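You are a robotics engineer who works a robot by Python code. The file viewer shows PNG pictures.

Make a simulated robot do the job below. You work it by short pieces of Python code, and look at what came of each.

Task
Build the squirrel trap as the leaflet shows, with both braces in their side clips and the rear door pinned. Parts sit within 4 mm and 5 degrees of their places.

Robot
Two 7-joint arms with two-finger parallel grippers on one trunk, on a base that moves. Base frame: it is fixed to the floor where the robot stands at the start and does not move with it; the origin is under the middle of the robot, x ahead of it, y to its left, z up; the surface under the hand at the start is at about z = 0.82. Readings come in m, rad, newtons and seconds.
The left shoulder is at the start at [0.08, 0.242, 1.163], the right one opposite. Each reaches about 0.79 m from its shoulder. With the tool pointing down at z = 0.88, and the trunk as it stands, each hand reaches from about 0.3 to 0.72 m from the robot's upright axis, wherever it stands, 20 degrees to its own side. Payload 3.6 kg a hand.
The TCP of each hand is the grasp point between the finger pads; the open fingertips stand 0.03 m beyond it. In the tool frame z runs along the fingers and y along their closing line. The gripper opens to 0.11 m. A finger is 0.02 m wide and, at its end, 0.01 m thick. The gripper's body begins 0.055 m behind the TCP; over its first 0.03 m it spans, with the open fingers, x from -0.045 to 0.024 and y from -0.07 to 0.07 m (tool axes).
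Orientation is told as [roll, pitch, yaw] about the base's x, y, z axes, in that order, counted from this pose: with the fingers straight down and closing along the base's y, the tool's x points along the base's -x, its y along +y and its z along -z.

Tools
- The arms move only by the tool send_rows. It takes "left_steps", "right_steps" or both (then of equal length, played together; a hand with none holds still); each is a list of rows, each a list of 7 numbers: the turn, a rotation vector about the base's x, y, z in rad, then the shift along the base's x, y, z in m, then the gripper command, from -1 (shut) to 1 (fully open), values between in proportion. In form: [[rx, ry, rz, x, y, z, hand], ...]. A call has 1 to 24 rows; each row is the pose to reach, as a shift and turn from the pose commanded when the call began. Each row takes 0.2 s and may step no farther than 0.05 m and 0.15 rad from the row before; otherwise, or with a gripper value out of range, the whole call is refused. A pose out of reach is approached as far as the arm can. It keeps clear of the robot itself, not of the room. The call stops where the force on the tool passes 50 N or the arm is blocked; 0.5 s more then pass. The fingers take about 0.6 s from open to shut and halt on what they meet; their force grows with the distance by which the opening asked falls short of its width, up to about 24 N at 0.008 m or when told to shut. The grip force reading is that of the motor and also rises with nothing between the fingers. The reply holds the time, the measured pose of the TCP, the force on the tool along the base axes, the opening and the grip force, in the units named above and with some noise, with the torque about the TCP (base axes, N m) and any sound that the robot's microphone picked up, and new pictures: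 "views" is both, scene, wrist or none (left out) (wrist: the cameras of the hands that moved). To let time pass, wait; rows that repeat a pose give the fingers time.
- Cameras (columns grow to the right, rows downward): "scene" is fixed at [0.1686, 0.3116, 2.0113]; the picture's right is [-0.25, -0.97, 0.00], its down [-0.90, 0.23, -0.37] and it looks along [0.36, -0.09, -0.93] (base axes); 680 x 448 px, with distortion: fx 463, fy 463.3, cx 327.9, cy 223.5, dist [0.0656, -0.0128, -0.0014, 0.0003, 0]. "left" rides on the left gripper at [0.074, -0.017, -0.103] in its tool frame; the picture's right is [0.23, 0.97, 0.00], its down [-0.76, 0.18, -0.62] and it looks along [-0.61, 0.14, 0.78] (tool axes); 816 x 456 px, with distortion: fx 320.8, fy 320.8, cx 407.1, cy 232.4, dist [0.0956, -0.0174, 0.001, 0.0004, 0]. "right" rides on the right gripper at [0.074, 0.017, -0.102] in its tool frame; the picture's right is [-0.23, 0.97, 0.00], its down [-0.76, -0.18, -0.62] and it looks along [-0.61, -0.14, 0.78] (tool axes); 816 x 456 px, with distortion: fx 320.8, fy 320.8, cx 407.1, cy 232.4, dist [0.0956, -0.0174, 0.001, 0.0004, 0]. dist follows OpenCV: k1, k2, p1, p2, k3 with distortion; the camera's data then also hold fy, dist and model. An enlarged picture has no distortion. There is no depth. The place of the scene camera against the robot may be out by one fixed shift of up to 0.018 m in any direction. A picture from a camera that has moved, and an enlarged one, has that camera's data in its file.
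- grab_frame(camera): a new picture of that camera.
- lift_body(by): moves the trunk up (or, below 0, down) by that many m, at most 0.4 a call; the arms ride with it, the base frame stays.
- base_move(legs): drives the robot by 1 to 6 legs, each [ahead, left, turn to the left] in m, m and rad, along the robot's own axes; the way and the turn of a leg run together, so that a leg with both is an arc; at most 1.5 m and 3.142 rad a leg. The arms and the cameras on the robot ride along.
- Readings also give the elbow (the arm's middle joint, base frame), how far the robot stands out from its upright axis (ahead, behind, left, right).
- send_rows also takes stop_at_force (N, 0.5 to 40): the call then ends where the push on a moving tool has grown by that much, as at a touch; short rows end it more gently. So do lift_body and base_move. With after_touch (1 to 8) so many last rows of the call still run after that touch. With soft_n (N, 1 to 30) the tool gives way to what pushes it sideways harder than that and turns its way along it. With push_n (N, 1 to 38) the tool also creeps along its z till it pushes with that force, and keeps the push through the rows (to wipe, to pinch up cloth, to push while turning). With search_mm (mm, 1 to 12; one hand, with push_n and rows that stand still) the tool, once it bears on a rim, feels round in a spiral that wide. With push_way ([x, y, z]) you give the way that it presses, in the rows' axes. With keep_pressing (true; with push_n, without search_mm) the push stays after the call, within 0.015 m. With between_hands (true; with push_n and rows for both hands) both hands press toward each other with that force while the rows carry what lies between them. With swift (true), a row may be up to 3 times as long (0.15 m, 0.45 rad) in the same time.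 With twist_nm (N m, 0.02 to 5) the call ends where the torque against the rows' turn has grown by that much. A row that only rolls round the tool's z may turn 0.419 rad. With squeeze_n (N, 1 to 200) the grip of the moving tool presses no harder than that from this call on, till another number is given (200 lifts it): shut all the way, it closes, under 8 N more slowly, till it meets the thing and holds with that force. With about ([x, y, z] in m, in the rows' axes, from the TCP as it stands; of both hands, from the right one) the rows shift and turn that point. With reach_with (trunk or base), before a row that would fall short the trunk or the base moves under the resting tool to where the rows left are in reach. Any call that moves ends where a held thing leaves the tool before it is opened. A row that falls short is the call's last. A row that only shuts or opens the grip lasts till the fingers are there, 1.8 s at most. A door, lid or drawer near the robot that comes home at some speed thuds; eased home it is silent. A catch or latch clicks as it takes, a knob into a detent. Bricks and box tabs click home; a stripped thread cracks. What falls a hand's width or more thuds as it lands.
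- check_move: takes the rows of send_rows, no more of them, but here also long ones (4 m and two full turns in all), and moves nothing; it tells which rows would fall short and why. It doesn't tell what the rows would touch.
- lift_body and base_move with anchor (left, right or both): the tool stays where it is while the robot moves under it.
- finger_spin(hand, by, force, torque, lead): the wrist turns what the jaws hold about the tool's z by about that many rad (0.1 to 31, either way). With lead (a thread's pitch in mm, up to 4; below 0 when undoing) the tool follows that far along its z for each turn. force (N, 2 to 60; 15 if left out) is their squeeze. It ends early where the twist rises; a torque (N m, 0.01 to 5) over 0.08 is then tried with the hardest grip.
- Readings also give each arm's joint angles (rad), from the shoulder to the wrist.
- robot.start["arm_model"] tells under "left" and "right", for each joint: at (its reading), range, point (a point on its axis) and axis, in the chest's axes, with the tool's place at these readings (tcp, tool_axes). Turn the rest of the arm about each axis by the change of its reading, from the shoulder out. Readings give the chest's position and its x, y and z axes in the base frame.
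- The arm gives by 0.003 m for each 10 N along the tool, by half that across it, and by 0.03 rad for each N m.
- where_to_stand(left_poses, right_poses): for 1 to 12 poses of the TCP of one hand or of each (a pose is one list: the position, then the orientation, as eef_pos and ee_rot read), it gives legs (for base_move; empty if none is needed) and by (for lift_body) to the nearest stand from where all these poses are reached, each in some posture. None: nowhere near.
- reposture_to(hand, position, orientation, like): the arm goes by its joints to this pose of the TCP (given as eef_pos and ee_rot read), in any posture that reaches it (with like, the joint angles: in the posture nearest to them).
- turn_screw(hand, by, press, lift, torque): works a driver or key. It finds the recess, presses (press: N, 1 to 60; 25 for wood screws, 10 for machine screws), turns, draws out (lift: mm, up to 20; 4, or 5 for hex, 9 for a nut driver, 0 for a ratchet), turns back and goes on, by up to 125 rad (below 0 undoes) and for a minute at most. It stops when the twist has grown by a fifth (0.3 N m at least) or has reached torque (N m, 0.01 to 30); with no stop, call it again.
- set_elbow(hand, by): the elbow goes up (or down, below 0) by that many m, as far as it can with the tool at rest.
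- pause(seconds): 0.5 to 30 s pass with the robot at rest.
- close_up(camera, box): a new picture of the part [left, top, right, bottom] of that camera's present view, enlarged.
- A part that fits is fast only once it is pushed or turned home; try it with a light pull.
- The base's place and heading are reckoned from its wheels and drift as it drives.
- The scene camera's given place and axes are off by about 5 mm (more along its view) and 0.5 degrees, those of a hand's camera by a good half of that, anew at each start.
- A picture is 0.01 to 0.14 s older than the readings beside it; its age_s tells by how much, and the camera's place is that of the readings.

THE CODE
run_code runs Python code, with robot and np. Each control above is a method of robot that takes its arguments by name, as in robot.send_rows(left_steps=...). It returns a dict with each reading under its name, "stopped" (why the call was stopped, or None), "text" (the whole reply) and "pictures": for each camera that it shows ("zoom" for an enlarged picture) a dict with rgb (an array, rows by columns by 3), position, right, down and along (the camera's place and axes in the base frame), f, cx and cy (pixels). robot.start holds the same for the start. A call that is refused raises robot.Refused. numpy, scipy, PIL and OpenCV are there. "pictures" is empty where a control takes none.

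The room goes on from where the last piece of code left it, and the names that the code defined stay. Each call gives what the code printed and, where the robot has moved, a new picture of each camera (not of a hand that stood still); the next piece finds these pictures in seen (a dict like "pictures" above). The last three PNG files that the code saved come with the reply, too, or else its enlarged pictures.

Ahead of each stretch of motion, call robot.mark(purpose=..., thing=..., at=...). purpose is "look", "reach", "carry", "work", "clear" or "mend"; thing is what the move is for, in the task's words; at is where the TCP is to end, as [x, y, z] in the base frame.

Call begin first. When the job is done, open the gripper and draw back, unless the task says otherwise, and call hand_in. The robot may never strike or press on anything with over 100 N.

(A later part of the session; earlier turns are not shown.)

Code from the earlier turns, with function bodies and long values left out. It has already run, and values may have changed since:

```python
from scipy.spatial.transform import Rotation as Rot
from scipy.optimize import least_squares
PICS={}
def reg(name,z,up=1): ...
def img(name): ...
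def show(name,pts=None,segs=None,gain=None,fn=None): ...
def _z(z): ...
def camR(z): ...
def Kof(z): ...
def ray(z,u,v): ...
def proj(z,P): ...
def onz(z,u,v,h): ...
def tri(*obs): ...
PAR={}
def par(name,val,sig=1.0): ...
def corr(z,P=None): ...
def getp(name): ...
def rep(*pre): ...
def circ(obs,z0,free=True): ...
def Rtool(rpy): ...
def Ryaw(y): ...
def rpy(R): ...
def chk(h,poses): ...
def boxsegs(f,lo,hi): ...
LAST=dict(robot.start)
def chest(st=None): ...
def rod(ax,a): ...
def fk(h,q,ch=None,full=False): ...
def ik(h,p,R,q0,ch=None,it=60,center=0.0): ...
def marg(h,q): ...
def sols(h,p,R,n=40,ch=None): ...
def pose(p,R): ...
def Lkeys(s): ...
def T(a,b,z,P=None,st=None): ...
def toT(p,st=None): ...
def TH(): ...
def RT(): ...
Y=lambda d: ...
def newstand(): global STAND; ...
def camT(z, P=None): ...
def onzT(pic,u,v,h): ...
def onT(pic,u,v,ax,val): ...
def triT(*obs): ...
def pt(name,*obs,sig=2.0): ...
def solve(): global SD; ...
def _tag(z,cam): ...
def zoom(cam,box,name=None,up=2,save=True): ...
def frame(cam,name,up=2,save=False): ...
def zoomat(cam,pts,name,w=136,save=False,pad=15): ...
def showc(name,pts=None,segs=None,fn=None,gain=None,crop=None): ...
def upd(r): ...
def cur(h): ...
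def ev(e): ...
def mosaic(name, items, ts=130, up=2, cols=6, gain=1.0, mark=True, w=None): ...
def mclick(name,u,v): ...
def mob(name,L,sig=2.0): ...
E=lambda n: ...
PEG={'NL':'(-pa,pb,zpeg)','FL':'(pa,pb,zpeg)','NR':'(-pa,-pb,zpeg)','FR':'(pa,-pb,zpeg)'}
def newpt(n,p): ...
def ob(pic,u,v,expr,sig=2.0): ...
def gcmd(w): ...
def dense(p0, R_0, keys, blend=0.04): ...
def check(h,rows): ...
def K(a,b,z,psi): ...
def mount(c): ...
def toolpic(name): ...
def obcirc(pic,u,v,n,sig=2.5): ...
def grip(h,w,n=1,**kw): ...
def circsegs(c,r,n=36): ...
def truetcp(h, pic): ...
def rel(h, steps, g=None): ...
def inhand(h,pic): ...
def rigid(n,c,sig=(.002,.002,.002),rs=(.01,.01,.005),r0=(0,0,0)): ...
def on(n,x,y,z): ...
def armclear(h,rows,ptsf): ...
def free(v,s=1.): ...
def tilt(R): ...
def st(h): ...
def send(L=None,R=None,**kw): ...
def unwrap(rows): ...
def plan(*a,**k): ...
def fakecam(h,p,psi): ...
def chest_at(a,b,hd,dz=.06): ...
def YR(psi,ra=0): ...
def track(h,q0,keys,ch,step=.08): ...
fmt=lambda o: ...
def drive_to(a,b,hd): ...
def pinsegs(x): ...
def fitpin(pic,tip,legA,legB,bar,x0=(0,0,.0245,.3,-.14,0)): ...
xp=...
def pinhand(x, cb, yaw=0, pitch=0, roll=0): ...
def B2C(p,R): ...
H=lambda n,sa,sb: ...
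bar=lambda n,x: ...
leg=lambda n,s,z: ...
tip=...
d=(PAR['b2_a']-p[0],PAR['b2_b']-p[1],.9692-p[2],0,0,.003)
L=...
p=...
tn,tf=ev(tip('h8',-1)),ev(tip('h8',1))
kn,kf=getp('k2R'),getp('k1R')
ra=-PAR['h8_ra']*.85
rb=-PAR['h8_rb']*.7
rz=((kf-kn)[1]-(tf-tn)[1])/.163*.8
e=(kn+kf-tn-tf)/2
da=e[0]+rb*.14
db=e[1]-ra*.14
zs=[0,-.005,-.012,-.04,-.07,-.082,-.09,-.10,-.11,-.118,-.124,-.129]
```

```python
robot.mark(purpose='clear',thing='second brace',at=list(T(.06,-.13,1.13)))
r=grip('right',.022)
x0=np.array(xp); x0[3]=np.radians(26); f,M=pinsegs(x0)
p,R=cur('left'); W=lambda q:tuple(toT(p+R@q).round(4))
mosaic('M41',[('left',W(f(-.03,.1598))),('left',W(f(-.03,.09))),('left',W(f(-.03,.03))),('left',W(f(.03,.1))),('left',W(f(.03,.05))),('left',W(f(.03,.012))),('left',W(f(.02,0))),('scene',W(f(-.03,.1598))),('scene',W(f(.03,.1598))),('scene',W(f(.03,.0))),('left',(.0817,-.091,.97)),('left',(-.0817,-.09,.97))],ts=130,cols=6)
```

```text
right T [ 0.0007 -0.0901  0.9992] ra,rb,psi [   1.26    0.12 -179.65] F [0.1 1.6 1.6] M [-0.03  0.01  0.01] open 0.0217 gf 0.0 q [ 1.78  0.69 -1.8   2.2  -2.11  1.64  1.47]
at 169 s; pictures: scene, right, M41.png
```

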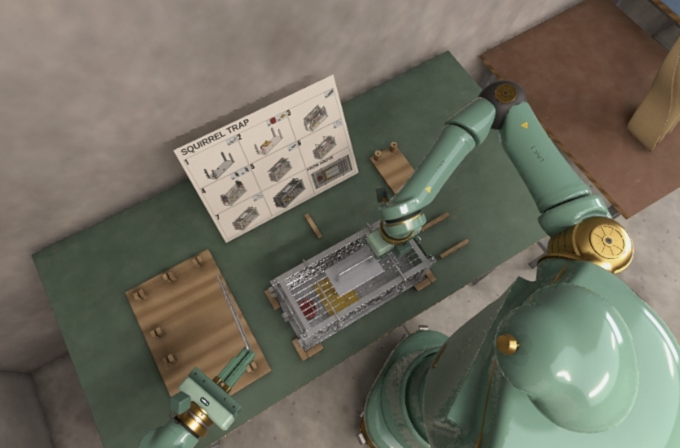

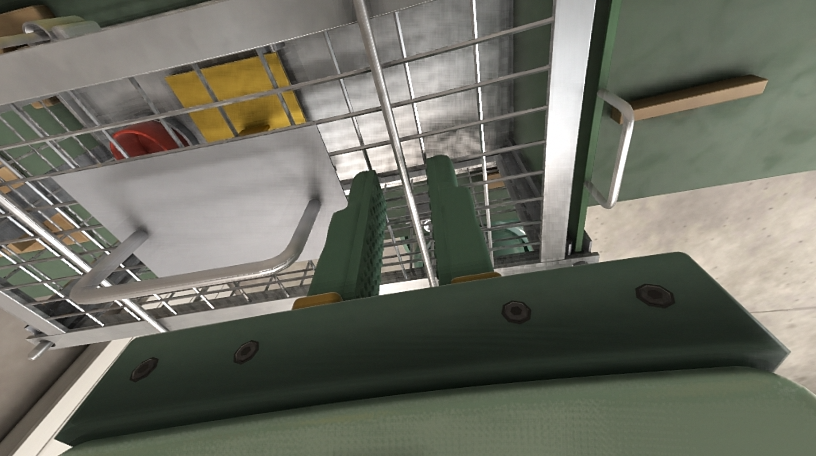

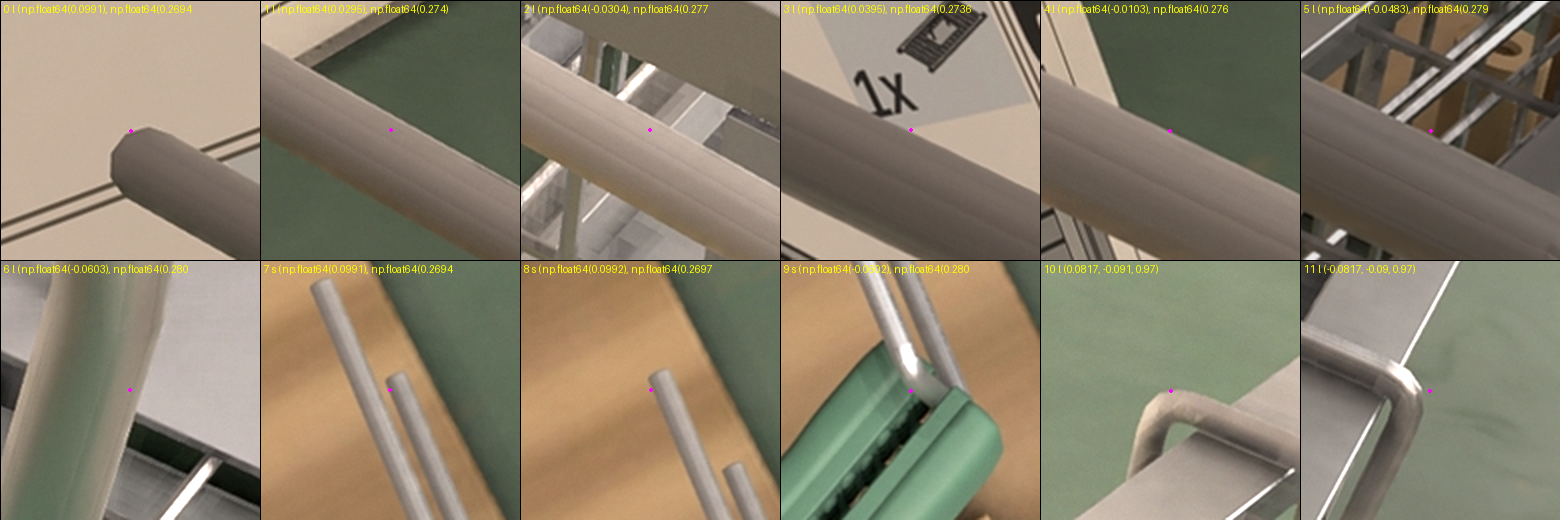

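```python
def fitpin2(name,tip_,legA,legB,bar_,x0):
    def rr(uv):
        pic,u,v=mclick(name,*uv); return ray(camT(toolpic(pic)),u,v)
    TP=[(rr(uv),u) for uv,u in tip_]; A=[rr(x) for x in legA]; B_=[rr(x) for x in legB]; C=[rr(x) for x in bar_]
    def dl(od,a,b):
        o,d=od; n=np.cross(d,b-a); return (a-o)@n/np.linalg.norm(n)
    def res(x):
        f,M=pinsegs(x); r=[dl(o,f(-.03,0),f(-.03,.16)) for o in A]+[dl(o,f(.03,0),f(.03,.16)) for o in B_]+[dl(o,f(-.03,0),f(.03,0)) for o in C]
        for (o,d),u in TP: r+=list(np.cross(f(u,.1598)-o,d))
        return np.r_[np.array(r)/1e-4,x[1]/2e-4,x[5]/.005,(x[2]-x0[2])/.001]
    s=least_squares(res,x0); print('pin in tool: xyz',s.x[:3],'sag,tilt,skew deg',np.degrees(s.x[3:]).round(2),'res',np.abs(s.fun).max().round(1)); return s.x
xp=fitpin2('M41',[((140,160),-.03)],[(390,160),(650,168)],[(910,188),(1170,195),(1400,186)],[(77,390)],x0)
f,M=pinsegs(xp); p,R=cur('left')
for u,uv in ((-.03,(396,376)),(.03,(321,283))):
    q=toT(p+R@f(u,.1598)); print(q,onzT(*mclick('M41',*uv),q[2]))
rep('eb','ez1','ez2','eao','eai')
zc=(PAR['ez1']+PAR['ez2'])/2
def PH(cb): 
    p,R=pinhand(xp,cb); return T(*p),RT()@R
L=plan('left',[PH((-.17,.27,1.04)),PH((-.265,.215,.93)),PH((-.265,.185,zc)),PH((-.247,.185,zc))],blend=[.05,.02,.008],v=.032,w=.1)
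p=toT(cur('right')[0])
Rr=plan('right',[K(p[0],p[1],1.035,180),K(p[0]+.005,p[1]-.005,1.08,180),K(.06,-.14,1.13,180)],blend=[0,.025],v=.03)
check('left',L); check('right',Rr)
p0,R_0=cur('left')
for r_ in L[::2]: print(toT(p0+np.array(r_[3:6])+Rot.from_rotvec(r_[:3]).as_matrix()@R_0@f(-.03,.16)).round(3),end=' ')
```

```text
pin in tool: xyz [-0.0012 -0.0006  0.0269] sag,tilt,skew deg [26.23  7.93 -0.06] res 3.2
[0.1    0.2684 1.0514] [0.101  0.2674 1.0514]
[0.1001 0.2684 1.1114] [0.1012 0.2674 1.1114]
eb=185.0±0.2; ez1=866.5±0.4; ez2=926.3±0.3; eao=74.4±0.2; eai=66.0±0.2
12 rows: every row is in reach
8 rows: every row is in reach
[0.089 0.269 1.047] [0.031 0.269 1.025] [-0.021  0.262  0.994] [-0.062  0.24   0.95 ] [-0.099  0.217  0.905] [-0.096  0.185  0.866]
at 169 s; pictures: scene
```

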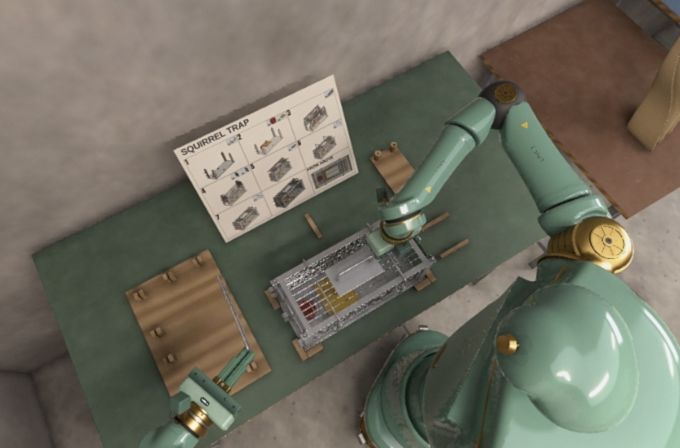

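```python
robot.mark(purpose='carry',thing='pin',at=list(PH((-.247,.185,zc))[0]))
r=send(L,Rr); print(toT(r['left_elbow']))
p,R=cur('left'); W=lambda q:tuple(float(x) for x in toT(p+R@q).round(4))
mosaic('M42',[('left',W(f(-.03,.1598))),('left','(-eao,eb,ez1)'),('left','(-eao,eb,ez2)'),('left','(eai,eb,ez1)'),('left',E('k2L')),('left',W(f(.03,.05))),('scene',W(f(.03,.1598))),('scene',W(f(-.03,.1598))),('scene',W(f(.03,.03))),('right',E('k1R'))],ts=150,cols=5)
```

```text
left T [-0.2576  0.2068  0.8976] ra,rb,psi [-73.74 -35.97 115.94] F [-0.4  0.  -0.1] M [ 0.02  0.06 -0.02] open 0.0028 gf 23.6 q [ 0.45  1.34 -1.26  1.82 -0.5   1.17 -2.74]
right T [ 0.0607 -0.1402  1.1293] ra,rb,psi [  0.11  -0.17 179.95] F [-0.5  0.9 -0.8] M [0.03 0.01 0.  ] open 0.0219 gf 0.0 q [ 2.09  0.88 -1.74  2.08 -1.89  1.92  1.03]
[-0.5357  0.396   1.1319]
out of view left (-eao,eb,ez2)
out of view left (eai,eb,ez1)
at 172 s; pictures: scene, right, left, M42.png
```

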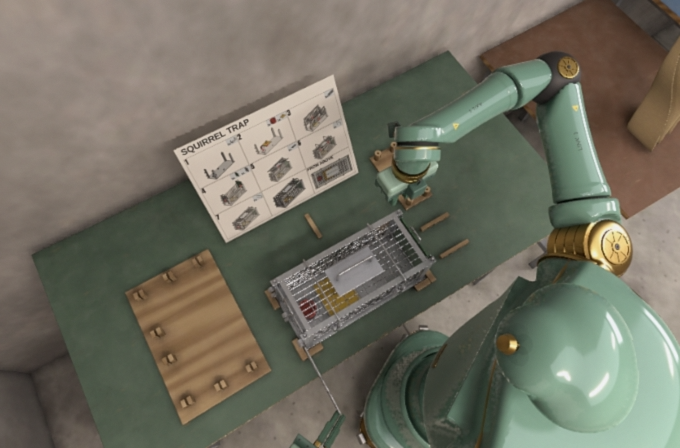

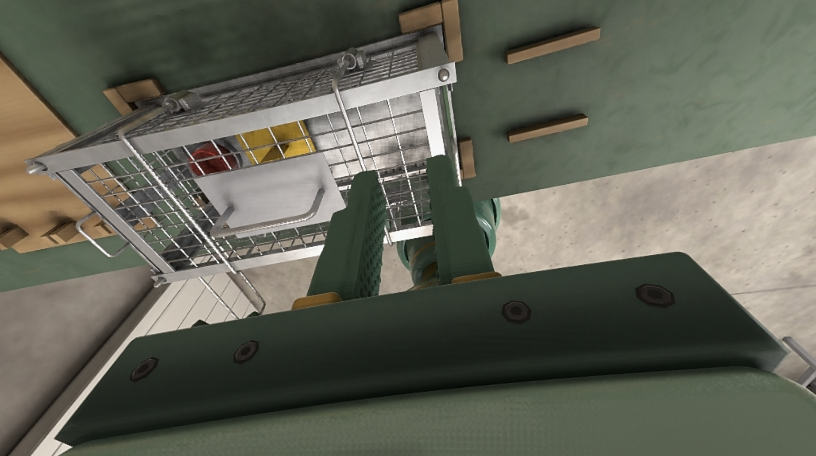

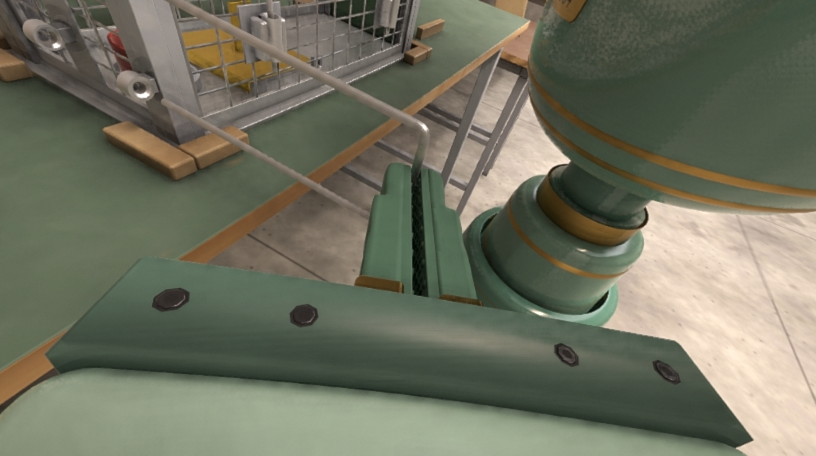

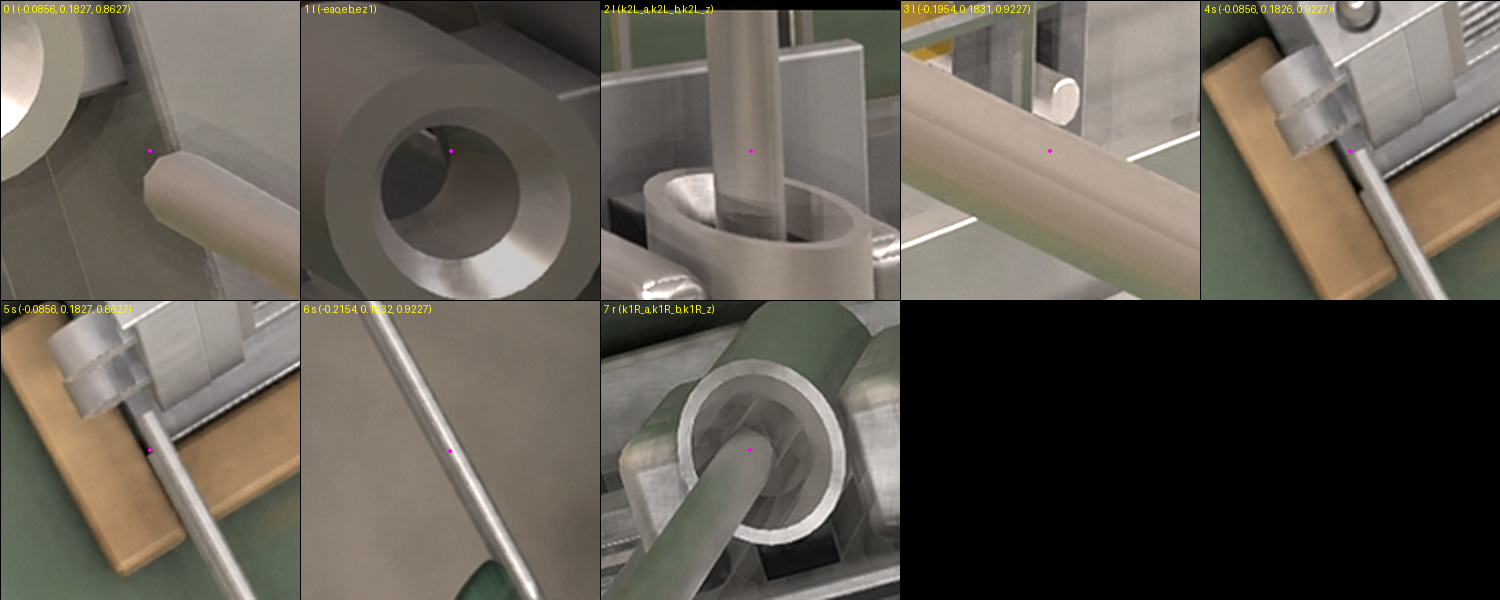

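```python
c=toT(p+R@f(0,0)); rigid('h9',c,(.002,.002,.002),(.01,.015,.015))
pn=lambda l,s:on('h9',l,0,.03*s)
mob('M42',[(174,185,pn(.1598,-1)),(471,205),(754,211),(1050,185,pn(free(.05),1)),(1355,151,pn(.1598,1)),(149,414,pn(.1598,1)),(450,450,pn(free(.03),1))],3)
solve()
mosaic('M43',[('left',pn(.08,-1)),('left',pn(.03,-1)),('left',pn(.1,1)),('left',on('h9',0,0,.02)),('left','(-.004,eb,ez1)'),('left','(-pa-hw,pb-hw,zpan)'),('left','(-pa-hw,-pb-hw,zpan)'),('right',pn(.1,1)),('right',pn(.06,-1)),('right',PEG['NL']),('right',PEG['FR']),('right',PEG['FL'])],ts=130,cols=6)
```

```text
rms (sigma units) 0.51
  big ('L3', 957, 17, '(p1n_a,p1n_b,p1n_z)') [6.6 2.6]
  big ('L0t', 1461, 722, '(fgx,.05485+fgd,fgz)') [-5.1 -3.6]
at 172 s; pictures: M43.png
```

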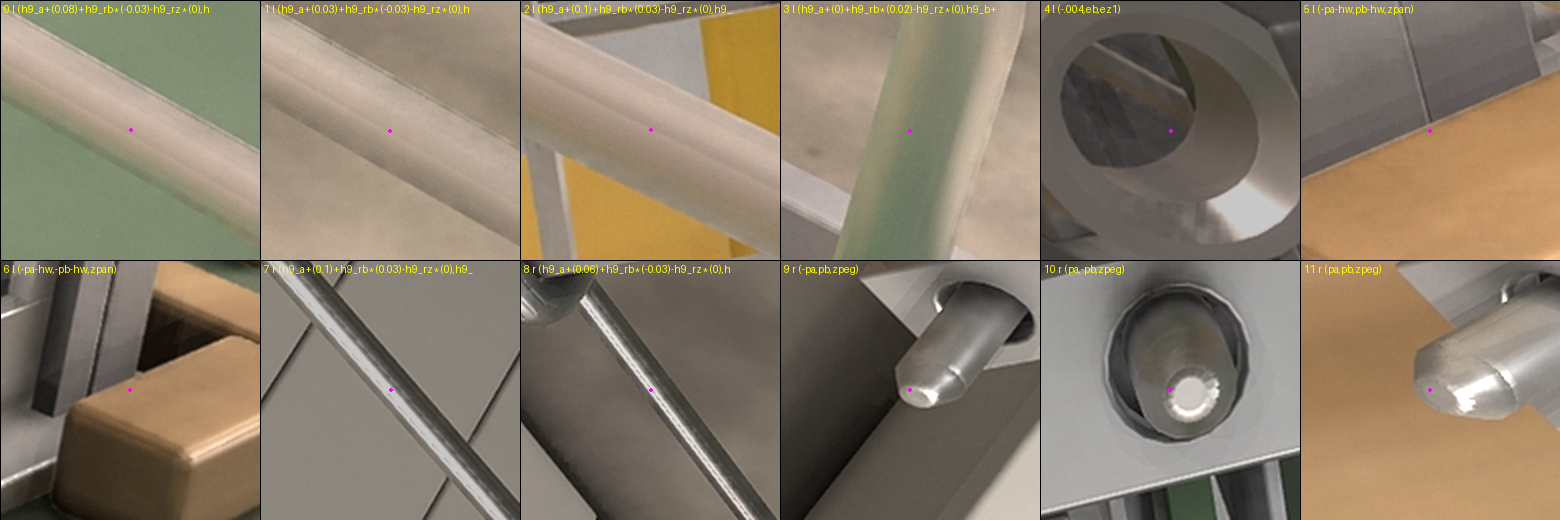

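```python
par('deb',.1855,.001); par('dez',.8665,.0007)
mob('M43',[(130,125,pn(free(.08),-1)),(390,121,pn(free(.03),-1)),(650,132,pn(free(.1),1)),(926,130,on('h9',0,0,free(.02))),(1174,138,'(-.004,deb,dez)'),(396,390,pn(free(.1),1)),(654,390,pn(free(.06),-1)),(915,397),(1189,395),(1440,387)],3.5)
solve(); rep('h9','eb','ez1','ez2','deb','dez'); rep(PICS['M43_0']['view'])
for s in (-1,1): print(ev(pn(0,s)),ev(pn(.1598,s)))
p,R=truetcp('left','M43_0'); print(p)
```

```text
rms (sigma units) 0.51
  big ('L3', 957, 17, '(p1n_a,p1n_b,p1n_z)') [6.6 2.5]
  big ('L0t', 1461, 722, '(fgx,.05485+fgd,fgz)') [-5.2 -3.6]
eb=184.9±0.1; ez1=866.3±0.3; ez2=926.1±0.3; h9_a=-246.3±0.3; h9_b=182.9±0.4; h9_z=893.0±0.4; h9_ra=6.6±4.0; h9_rb=-4.5±2.1; h9_rz=-3.8±2.3; deb=185.0±0.3; dez=866.0±0.3
left61_vt0=0.0±0.3; left61_vr0=2.3±1.1; left61_vt1=-1.3±0.3; left61_vr1=-0.3±1.1; left61_vt2=-0.8±0.4; left61_vr2=1.7±1.2
[-0.2462  0.1831  0.863 ] [-0.0864  0.1825  0.8637]
[-0.2464  0.1827  0.923 ] [-0.0866  0.1821  0.9237]
[-0.259   0.2073  0.8984]
at 172 s; pictures: none, as the robot has not moved
```

```python
robot.mark(purpose='work',thing='pin',at=list(PH((-.079,.185,zc))[0]))
r=send(rel('left',[(a,.0021,.0031,-.005,.004,.0035) for a in (.003,.006,.0075)]),stop_at_force=4)
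def pinlook(n,name):
    p,R=cur('left'); c=toT(p+R@f(0,0)); rigid(n,c,(.002,.002,.002),(.008,.012,.012)); return lambda l,s:on(n,l,0,.03*s)
pn=pinlook('hA','M44')
mosaic('M44',[('left',pn(.1598,-1)),('left','(-eao,eb,ez1)'),('left',pn(.03,-1)),('left',pn(.05,1)),('left','(-.004,deb,dez)'),('scene',pn(.1598,1)),('scene',pn(.03,1)),('right',pn(.1,1))],ts=190,cols=4)
```

```text
left T [-0.2516  0.2096  0.9029] ra,rb,psi [-73.82 -36.5  116.73] F [-0.   0.5  0. ] M [-0.01  0.01  0.  ] open 0.0028 gf 24.3 q [ 0.47  1.34 -1.25  1.83 -0.5   1.17 -2.71]
at 173 s; pictures: scene, left, M44.png
```

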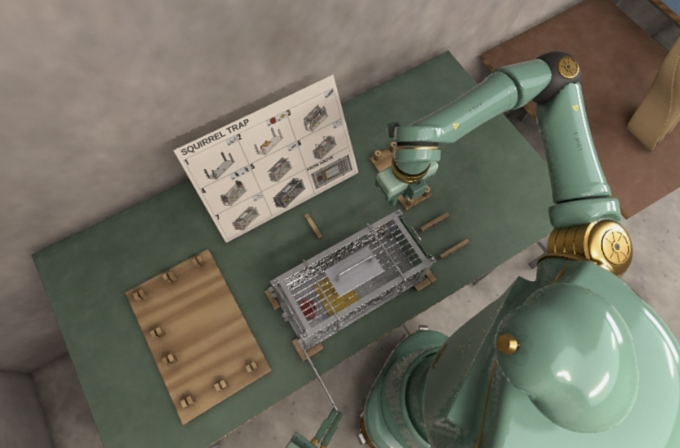

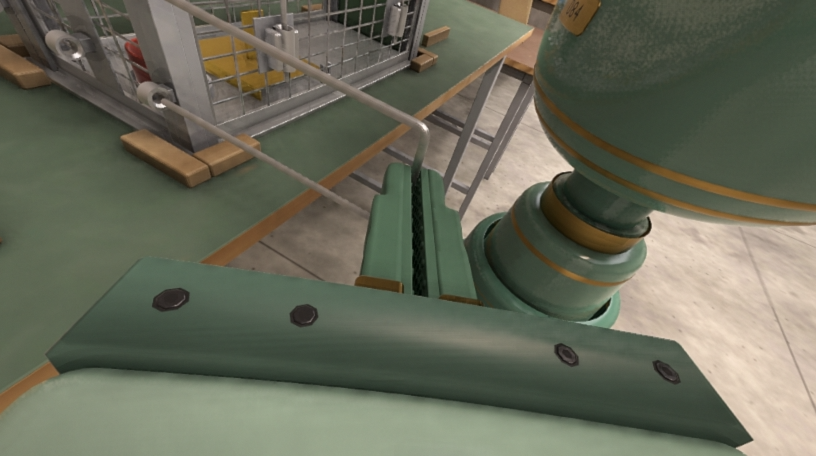

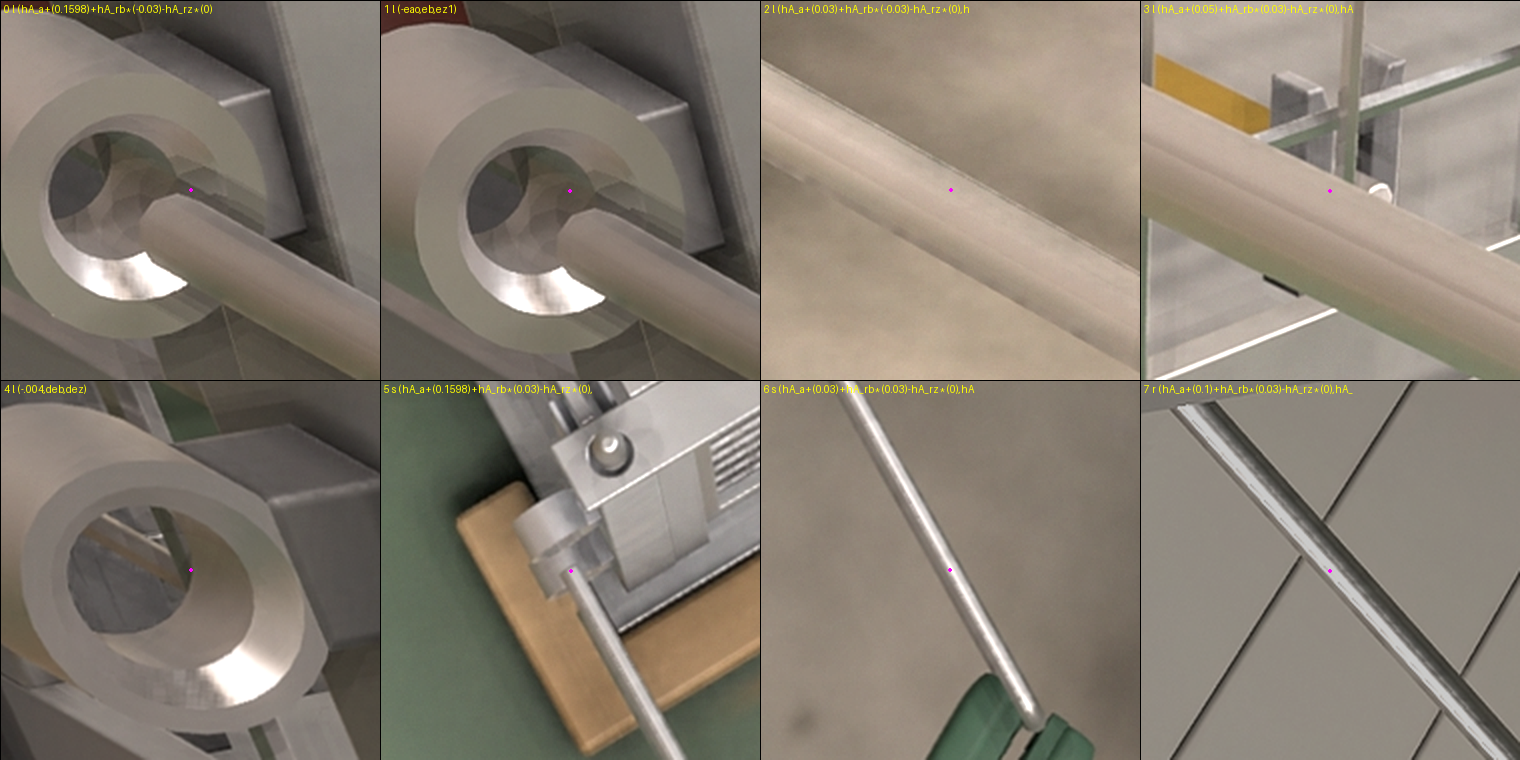

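```python
rows=rel('left',[(a,0,0) for a in (.004,.008,.013,.02,.04,.062,.07,.076,.083,.10,.125,.138,.144,.15,.155,.16,.165)])
assert check('left',rows)
r=send(rows,stop_at_force=7)
p,R=cur('left'); print('crossbar',toT(p+R@f(0,0)))
```

```text
17 rows: every row is in reach
left T [-0.1282  0.2082  0.9038] ra,rb,psi [-73.22 -36.55 117.07] F [ 2.2 -0.1 -7. ] M [0.08 0.4  0.08] open 0.0029 gf 23.7 q [ 0.74  1.06 -1.29  1.61 -0.6   1.12 -2.4 ]
  | stopped in row 12 (left hand): the force on the tool changed by as much as was asked; the commanded pose now lies on the row's line, as far along as the tool got
crossbar [-0.1159  0.1848  0.8988]
at 178 s; pictures: scene, left
```

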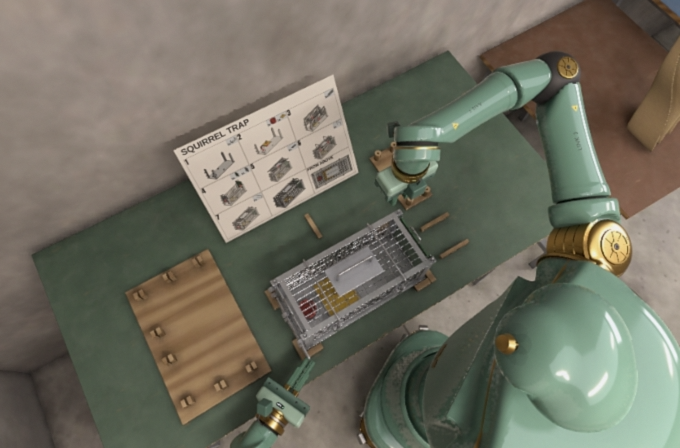

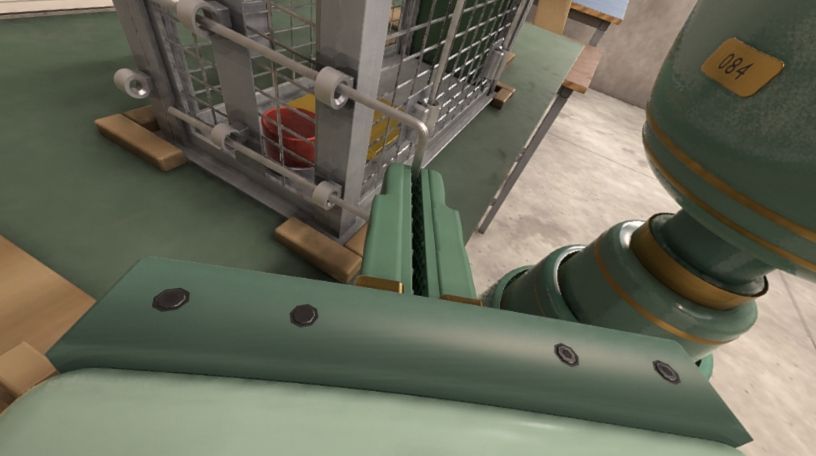

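```python
rows=rel('left',[(.001,0,-.0018),(.006,0,-.002),(.015,0,-.002),(.021,0,-.002),(.027,0,-.002),(.032,0,-.002),(.037,0,-.002),(.041,0,-.002),(.045,0,-.002)])
r=send(rows,stop_at_force=12)
p,R=cur('left'); print('crossbar',toT(p+R@f(0,0)))
zoom('left',[130,0,470,250],'a')
```

```text
left T [-0.1061  0.2119  0.9016] ra,rb,psi [-74.27 -36.2  116.12] F [-3.5  0.1 -2.2] M [ 0.07  0.17 -0.12] open 0.0028 gf 24.2 q [ 0.77  0.99 -1.28  1.52 -0.63  1.17 -2.4 ]
  | stopped in row 7 (left hand): the force on the tool changed by as much as was asked; the commanded pose now lies on the row's line, as far along as the tool got
crossbar [-0.094   0.1884  0.897 ]
at 181 s; pictures: scene, left, a.png
```

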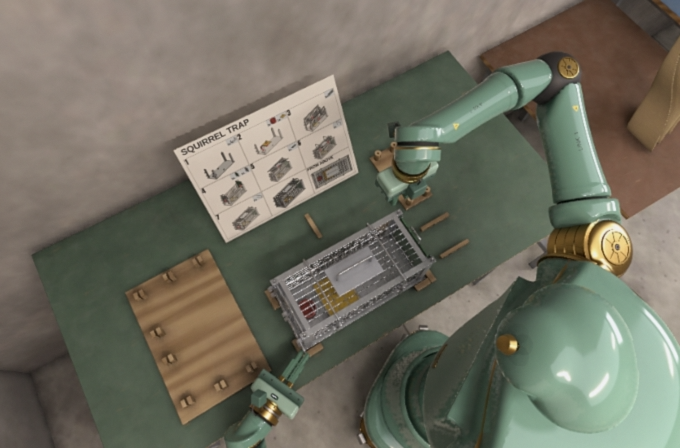

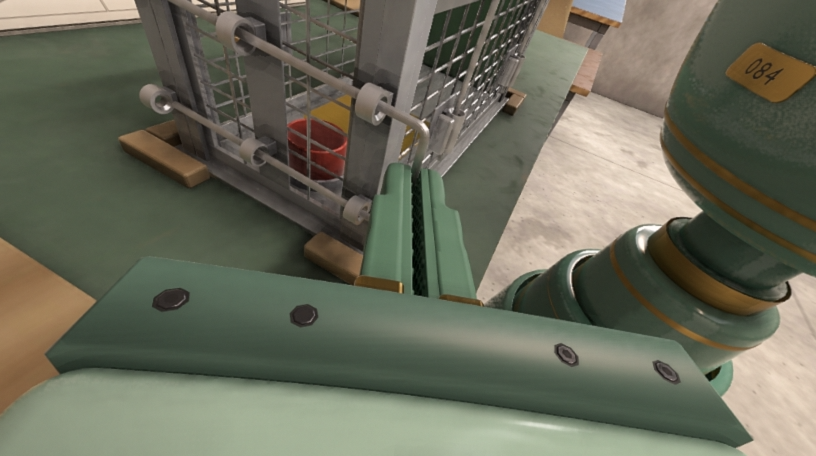

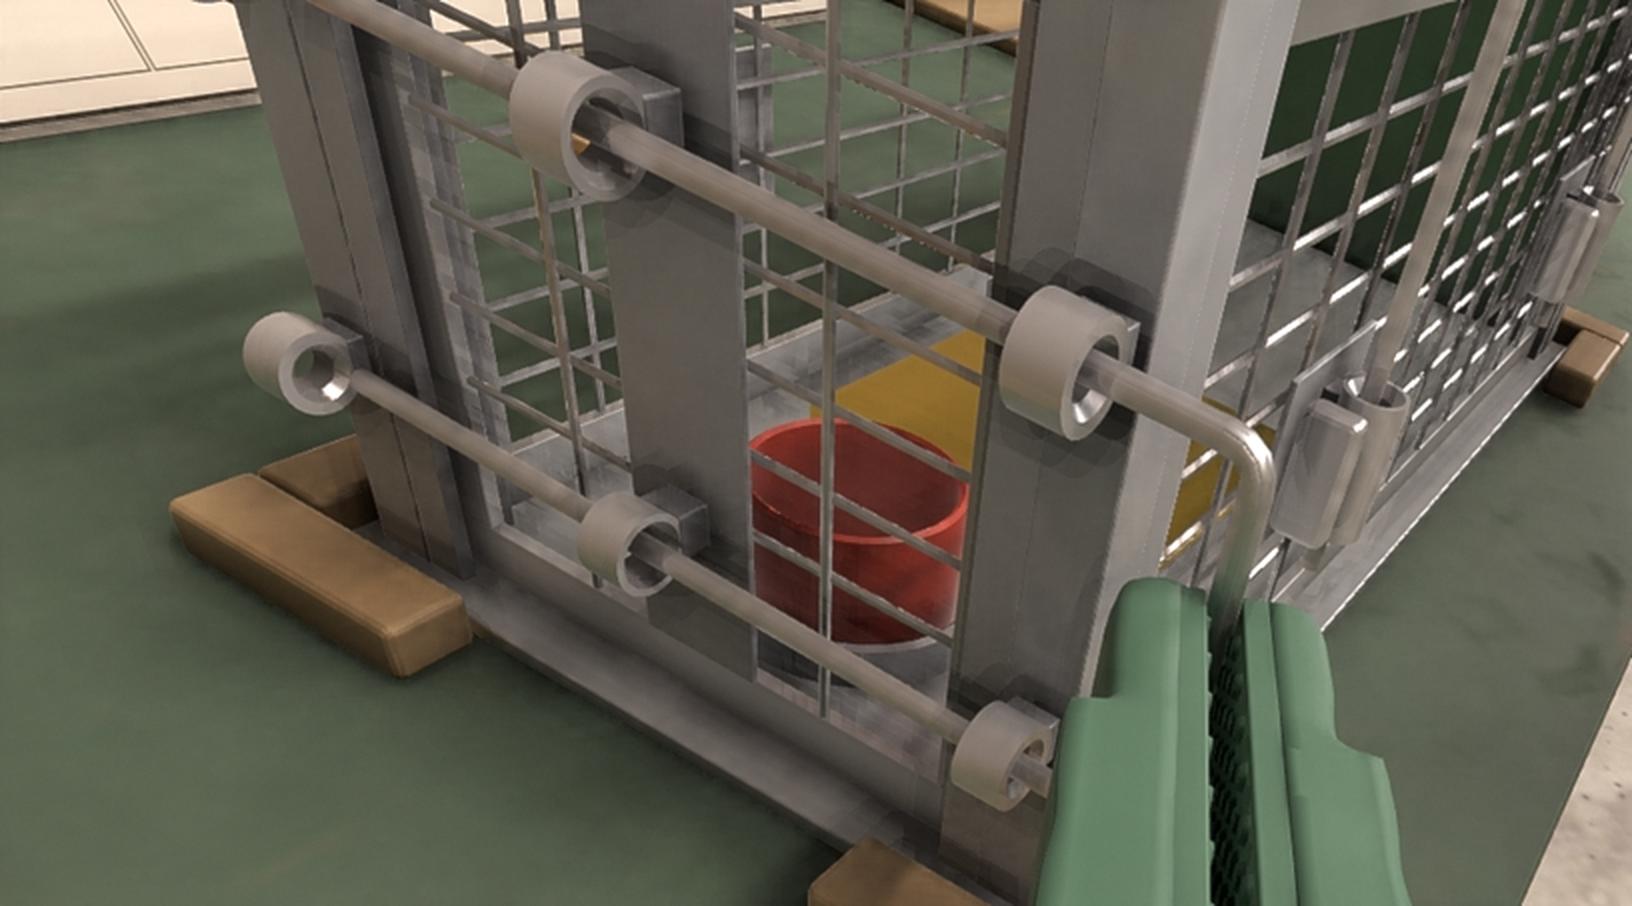

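```python
PICS['L13']=PICS['a']
p,R=cur('left'); c=toT(p+R@f(0,0)); rigid('hB',c,(.002,.002,.002),(.008,.015,.04)); pn=lambda l,s:on('hB',l,0,.03*s)
mosaic('M45',[('left',pn(.1598,-1)),('left',pn(.12,-1)),('left',pn(.05,-1)),('left',pn(.12,1)),('left',pn(.05,1)),('left','(-eao,eb,ez2)'),('scene',pn(.1598,1)),('scene',pn(.01,1))],ts=190,cols=4)
```

```text
at 181 s; pictures: M45.png
```

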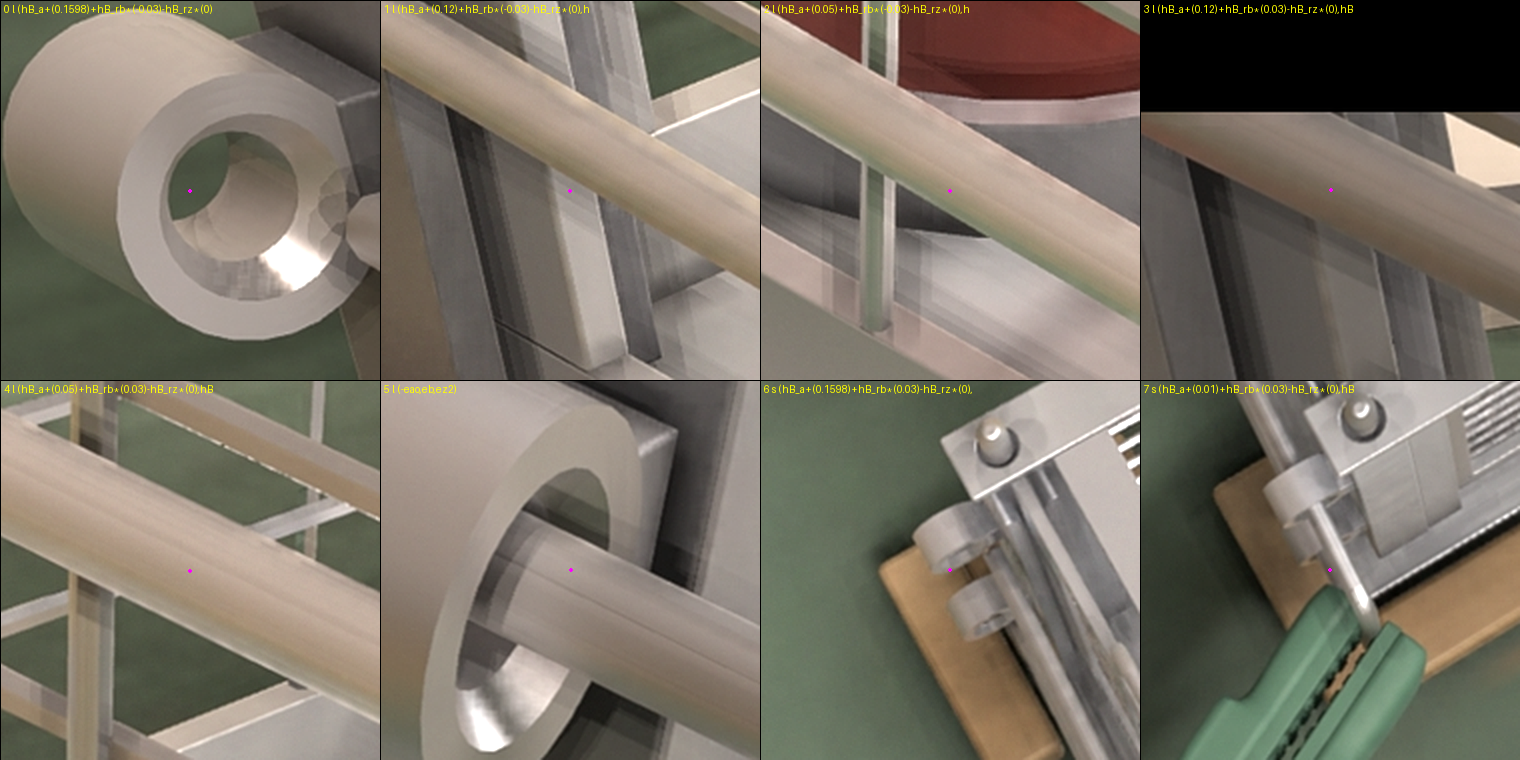

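```python
mob('M45',[(376,228),(254,206,'(eai,eb,ez1)'),(570,128,pn(free(.12),-1)),(950,164,pn(free(.05),-1)),(1400,203,pn(free(.12),1)),(190,566,pn(free(.05),1)),(533,609),(989,556),(1040,650,pn(free(.14),1)),(1338,555,pn(free(.012),1))],4)
ob('L13',1032,757,'(-eao,eb,ez1)',4); ob('L13',652,554,'(-.004,deb,dez)',3); ob('L13',611,141,'(-.004,deb,dez+.06)',3)
solve(); rep('hB')
for s in (-1,1): print(ev(pn(0,s)),ev(pn(.1598,s)))
p,R=truetcp('left','M45_0'); print(p,R.T@(getp('hB')-p)); st('left')
f0=R@f(0,.16)-R@f(0,0); print('legs by hand pose',f0/.16)
```

```text
rms (sigma units) 0.53
  big ('L3', 957, 17, '(p1n_a,p1n_b,p1n_z)') [6.7 2.5]
  big ('L0t', 1461, 722, '(fgx,.05485+fgd,fgz)') [-5.3 -3.6]
hB_a=-95.8±0.6; hB_b=186.8±0.6; hB_z=897.1±0.5; hB_ra=8.3±4.6; hB_rb=14.7±3.7; hB_rz=-41.6±4.3
[-0.0963  0.1871  0.8671] [0.0635 0.1804 0.8648]
[-0.0954  0.1866  0.9271] [0.0644 0.1799 0.9248]
[-0.1086  0.2107  0.902 ] [-0.0014 -0.001   0.0274]
left T [-0.1063  0.2119  0.9016] ra,rb,psi [-74.26 -36.21 116.13] F [-3.5  0.1 -2.2] M [ 0.07  0.17 -0.12] open 0.0028 gf 24.2 q [ 0.77  0.99 -1.28  1.52 -0.63  1.17 -2.4 ]
legs by hand pose [ 1.     -0.0042  0.0029]
at 181 s; pictures: none, as the robot has not moved
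```

```python
robot.mark(purpose='mend',thing='pin',at=list(cur('left')[0]))
r=send(rel('left',[(-.003,-.0008,-.0003,0,-.002,.01),(-.004,-.0018,-.0007,-.002,-.005,.028),(-.004,-.0024,-.001,-.004,-.007,.042)]),stop_at_force=10)
p,R=cur('left'); c=toT(p+R@f(0,0)); print(c); rigid('hC',c,(.002,.002,.002),(.008,.015,.04)); pn=lambda l,s:on('hC',l,0,.03*s)
mosaic('M46',[('left',pn(.1598,-1)),('left',pn(.12,-1)),('left',pn(.05,-1)),('left',pn(.05,1)),('left','(-eao,eb,ez2)'),('left','(-.004,deb,dez)'),('scene',pn(.1598,1)),('scene',pn(.01,1))],ts=190,cols=4)
```

```text
left T [-0.1101  0.2073  0.9026] ra,rb,psi [-72.66 -39.34 118.13] F [-0.2  0.8 -4.1] M [-0.01  0.08 -0.01] open 0.0028 gf 23.8 q [ 0.73  1.01 -1.26  1.57 -0.59  1.1  -2.4 ]
[-0.0969  0.1843  0.898 ]
at 182 s; pictures: scene, left, M46.png
```

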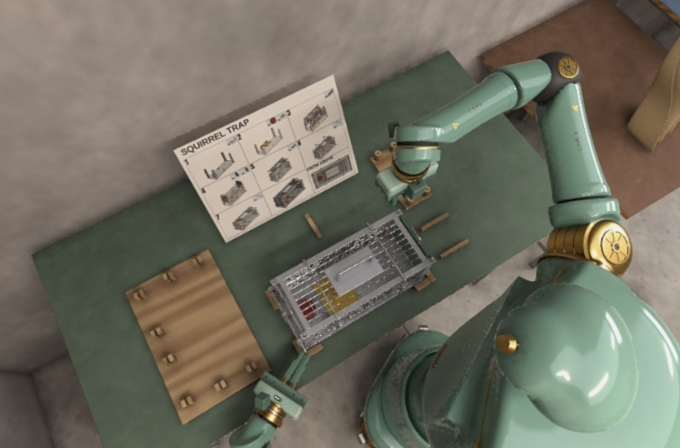

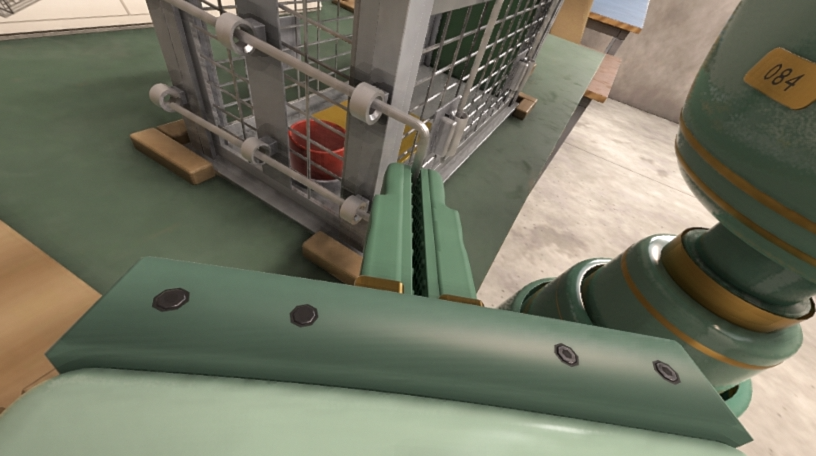

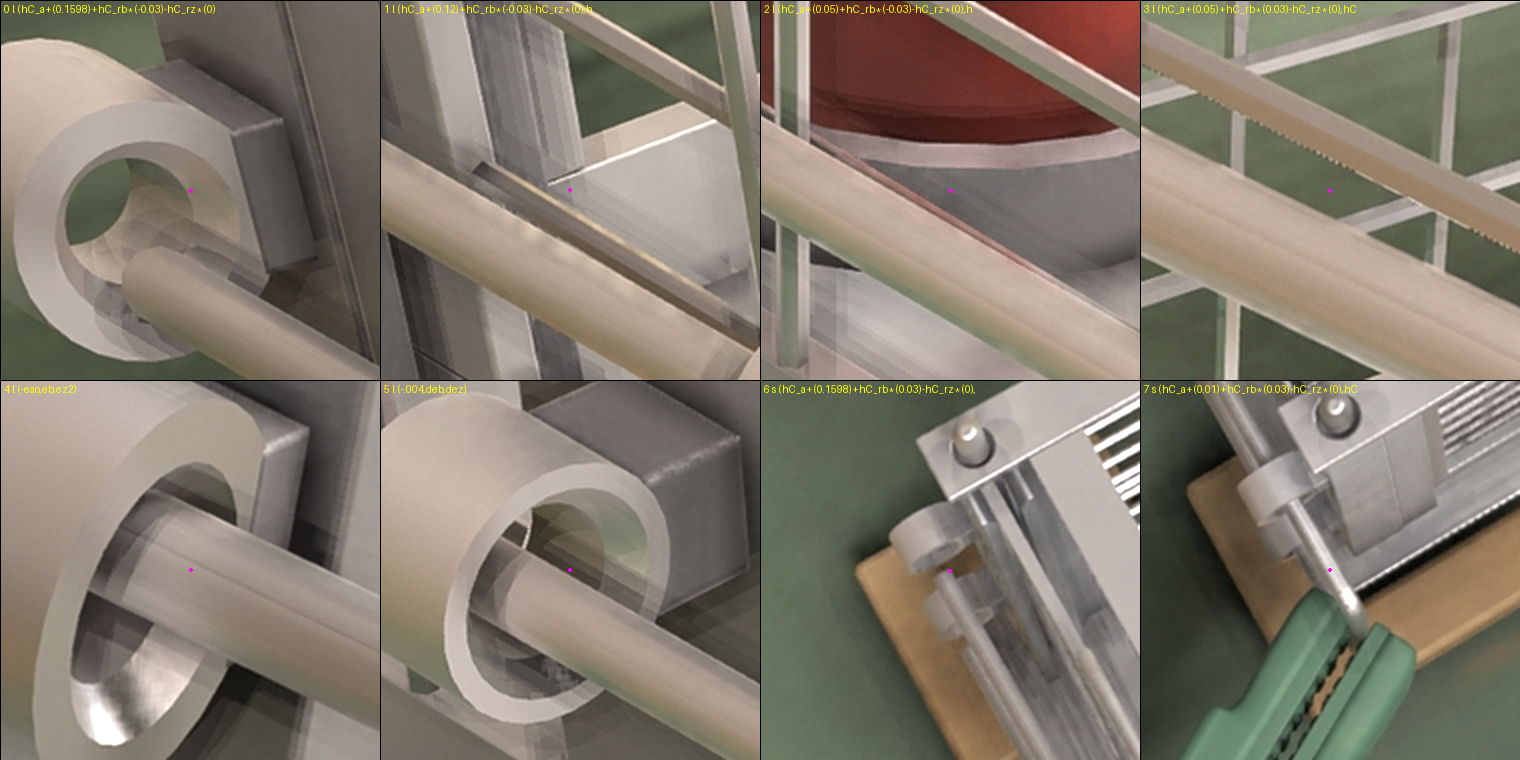

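```python
mob('M46',[(152,279),(146,231,'(eai,eb,ez1)'),(570,292,pn(free(.12),-1)),(950,273,pn(free(.05),-1)),(1330,281,pn(free(.05),1)),(153,604),(560,591),(943,573),(1325,570,pn(free(.01),1))],4)
solve(); rep('hC')
for s in (-1,1): print(ev(pn(0,s)),ev(pn(.1598,s)))
```

```text
rms (sigma units) 0.53
  big ('L3', 957, 17, '(p1n_a,p1n_b,p1n_z)') [6.9 2.4]
  big ('L0t', 1461, 722, '(fgx,.05485+fgd,fgz)') [-5.4 -3.6]
hC_a=-96.4±0.7; hC_b=185.6±0.6; hC_z=897.8±0.5; hC_ra=9.9±5.3; hC_rb=17.2±4.0; hC_rz=5.7±4.2
[-0.0969  0.1859  0.8678] [0.0629 0.1868 0.8651]
[-0.0959  0.1853  0.9278] [0.0639 0.1862 0.9251]
at 182 s; pictures: none, as the robot has not moved
```

```python
robot.mark(purpose='work',thing='pin',at=list(cur('left')[0]+RT()@[.018,0,0]))
r=send(rel('left',[(a,-.0003,-.0017,-.003,-.011,-.006) for a in (0,.002,.005,.008,.012,.016,.019,.022,.025)]),stop_at_force=12)
p,R=cur('left'); print('crossbar',toT(p+R@f(0,0)))
zoom('left',[130,0,470,250],'L14')
mosaic('M47',[('scene','(eao,eb,ez2)'),('scene','(-eao,eb,ez2)')],ts=130,up=4,cols=2,mark=False)
```

```text
left T [-0.0886  0.2087  0.8997] ra,rb,psi [-73.42 -39.79 117.88] F [-3.6  1.7 -0.5] M [-0.01  0.11 -0.07] open 0.0028 gf 24.3 q [ 0.76  0.94 -1.26  1.49 -0.61  1.13 -2.39]
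crossbar [-0.0754  0.1857  0.8955]
at 184 s; pictures: scene, left, L14.png, M47.png
```

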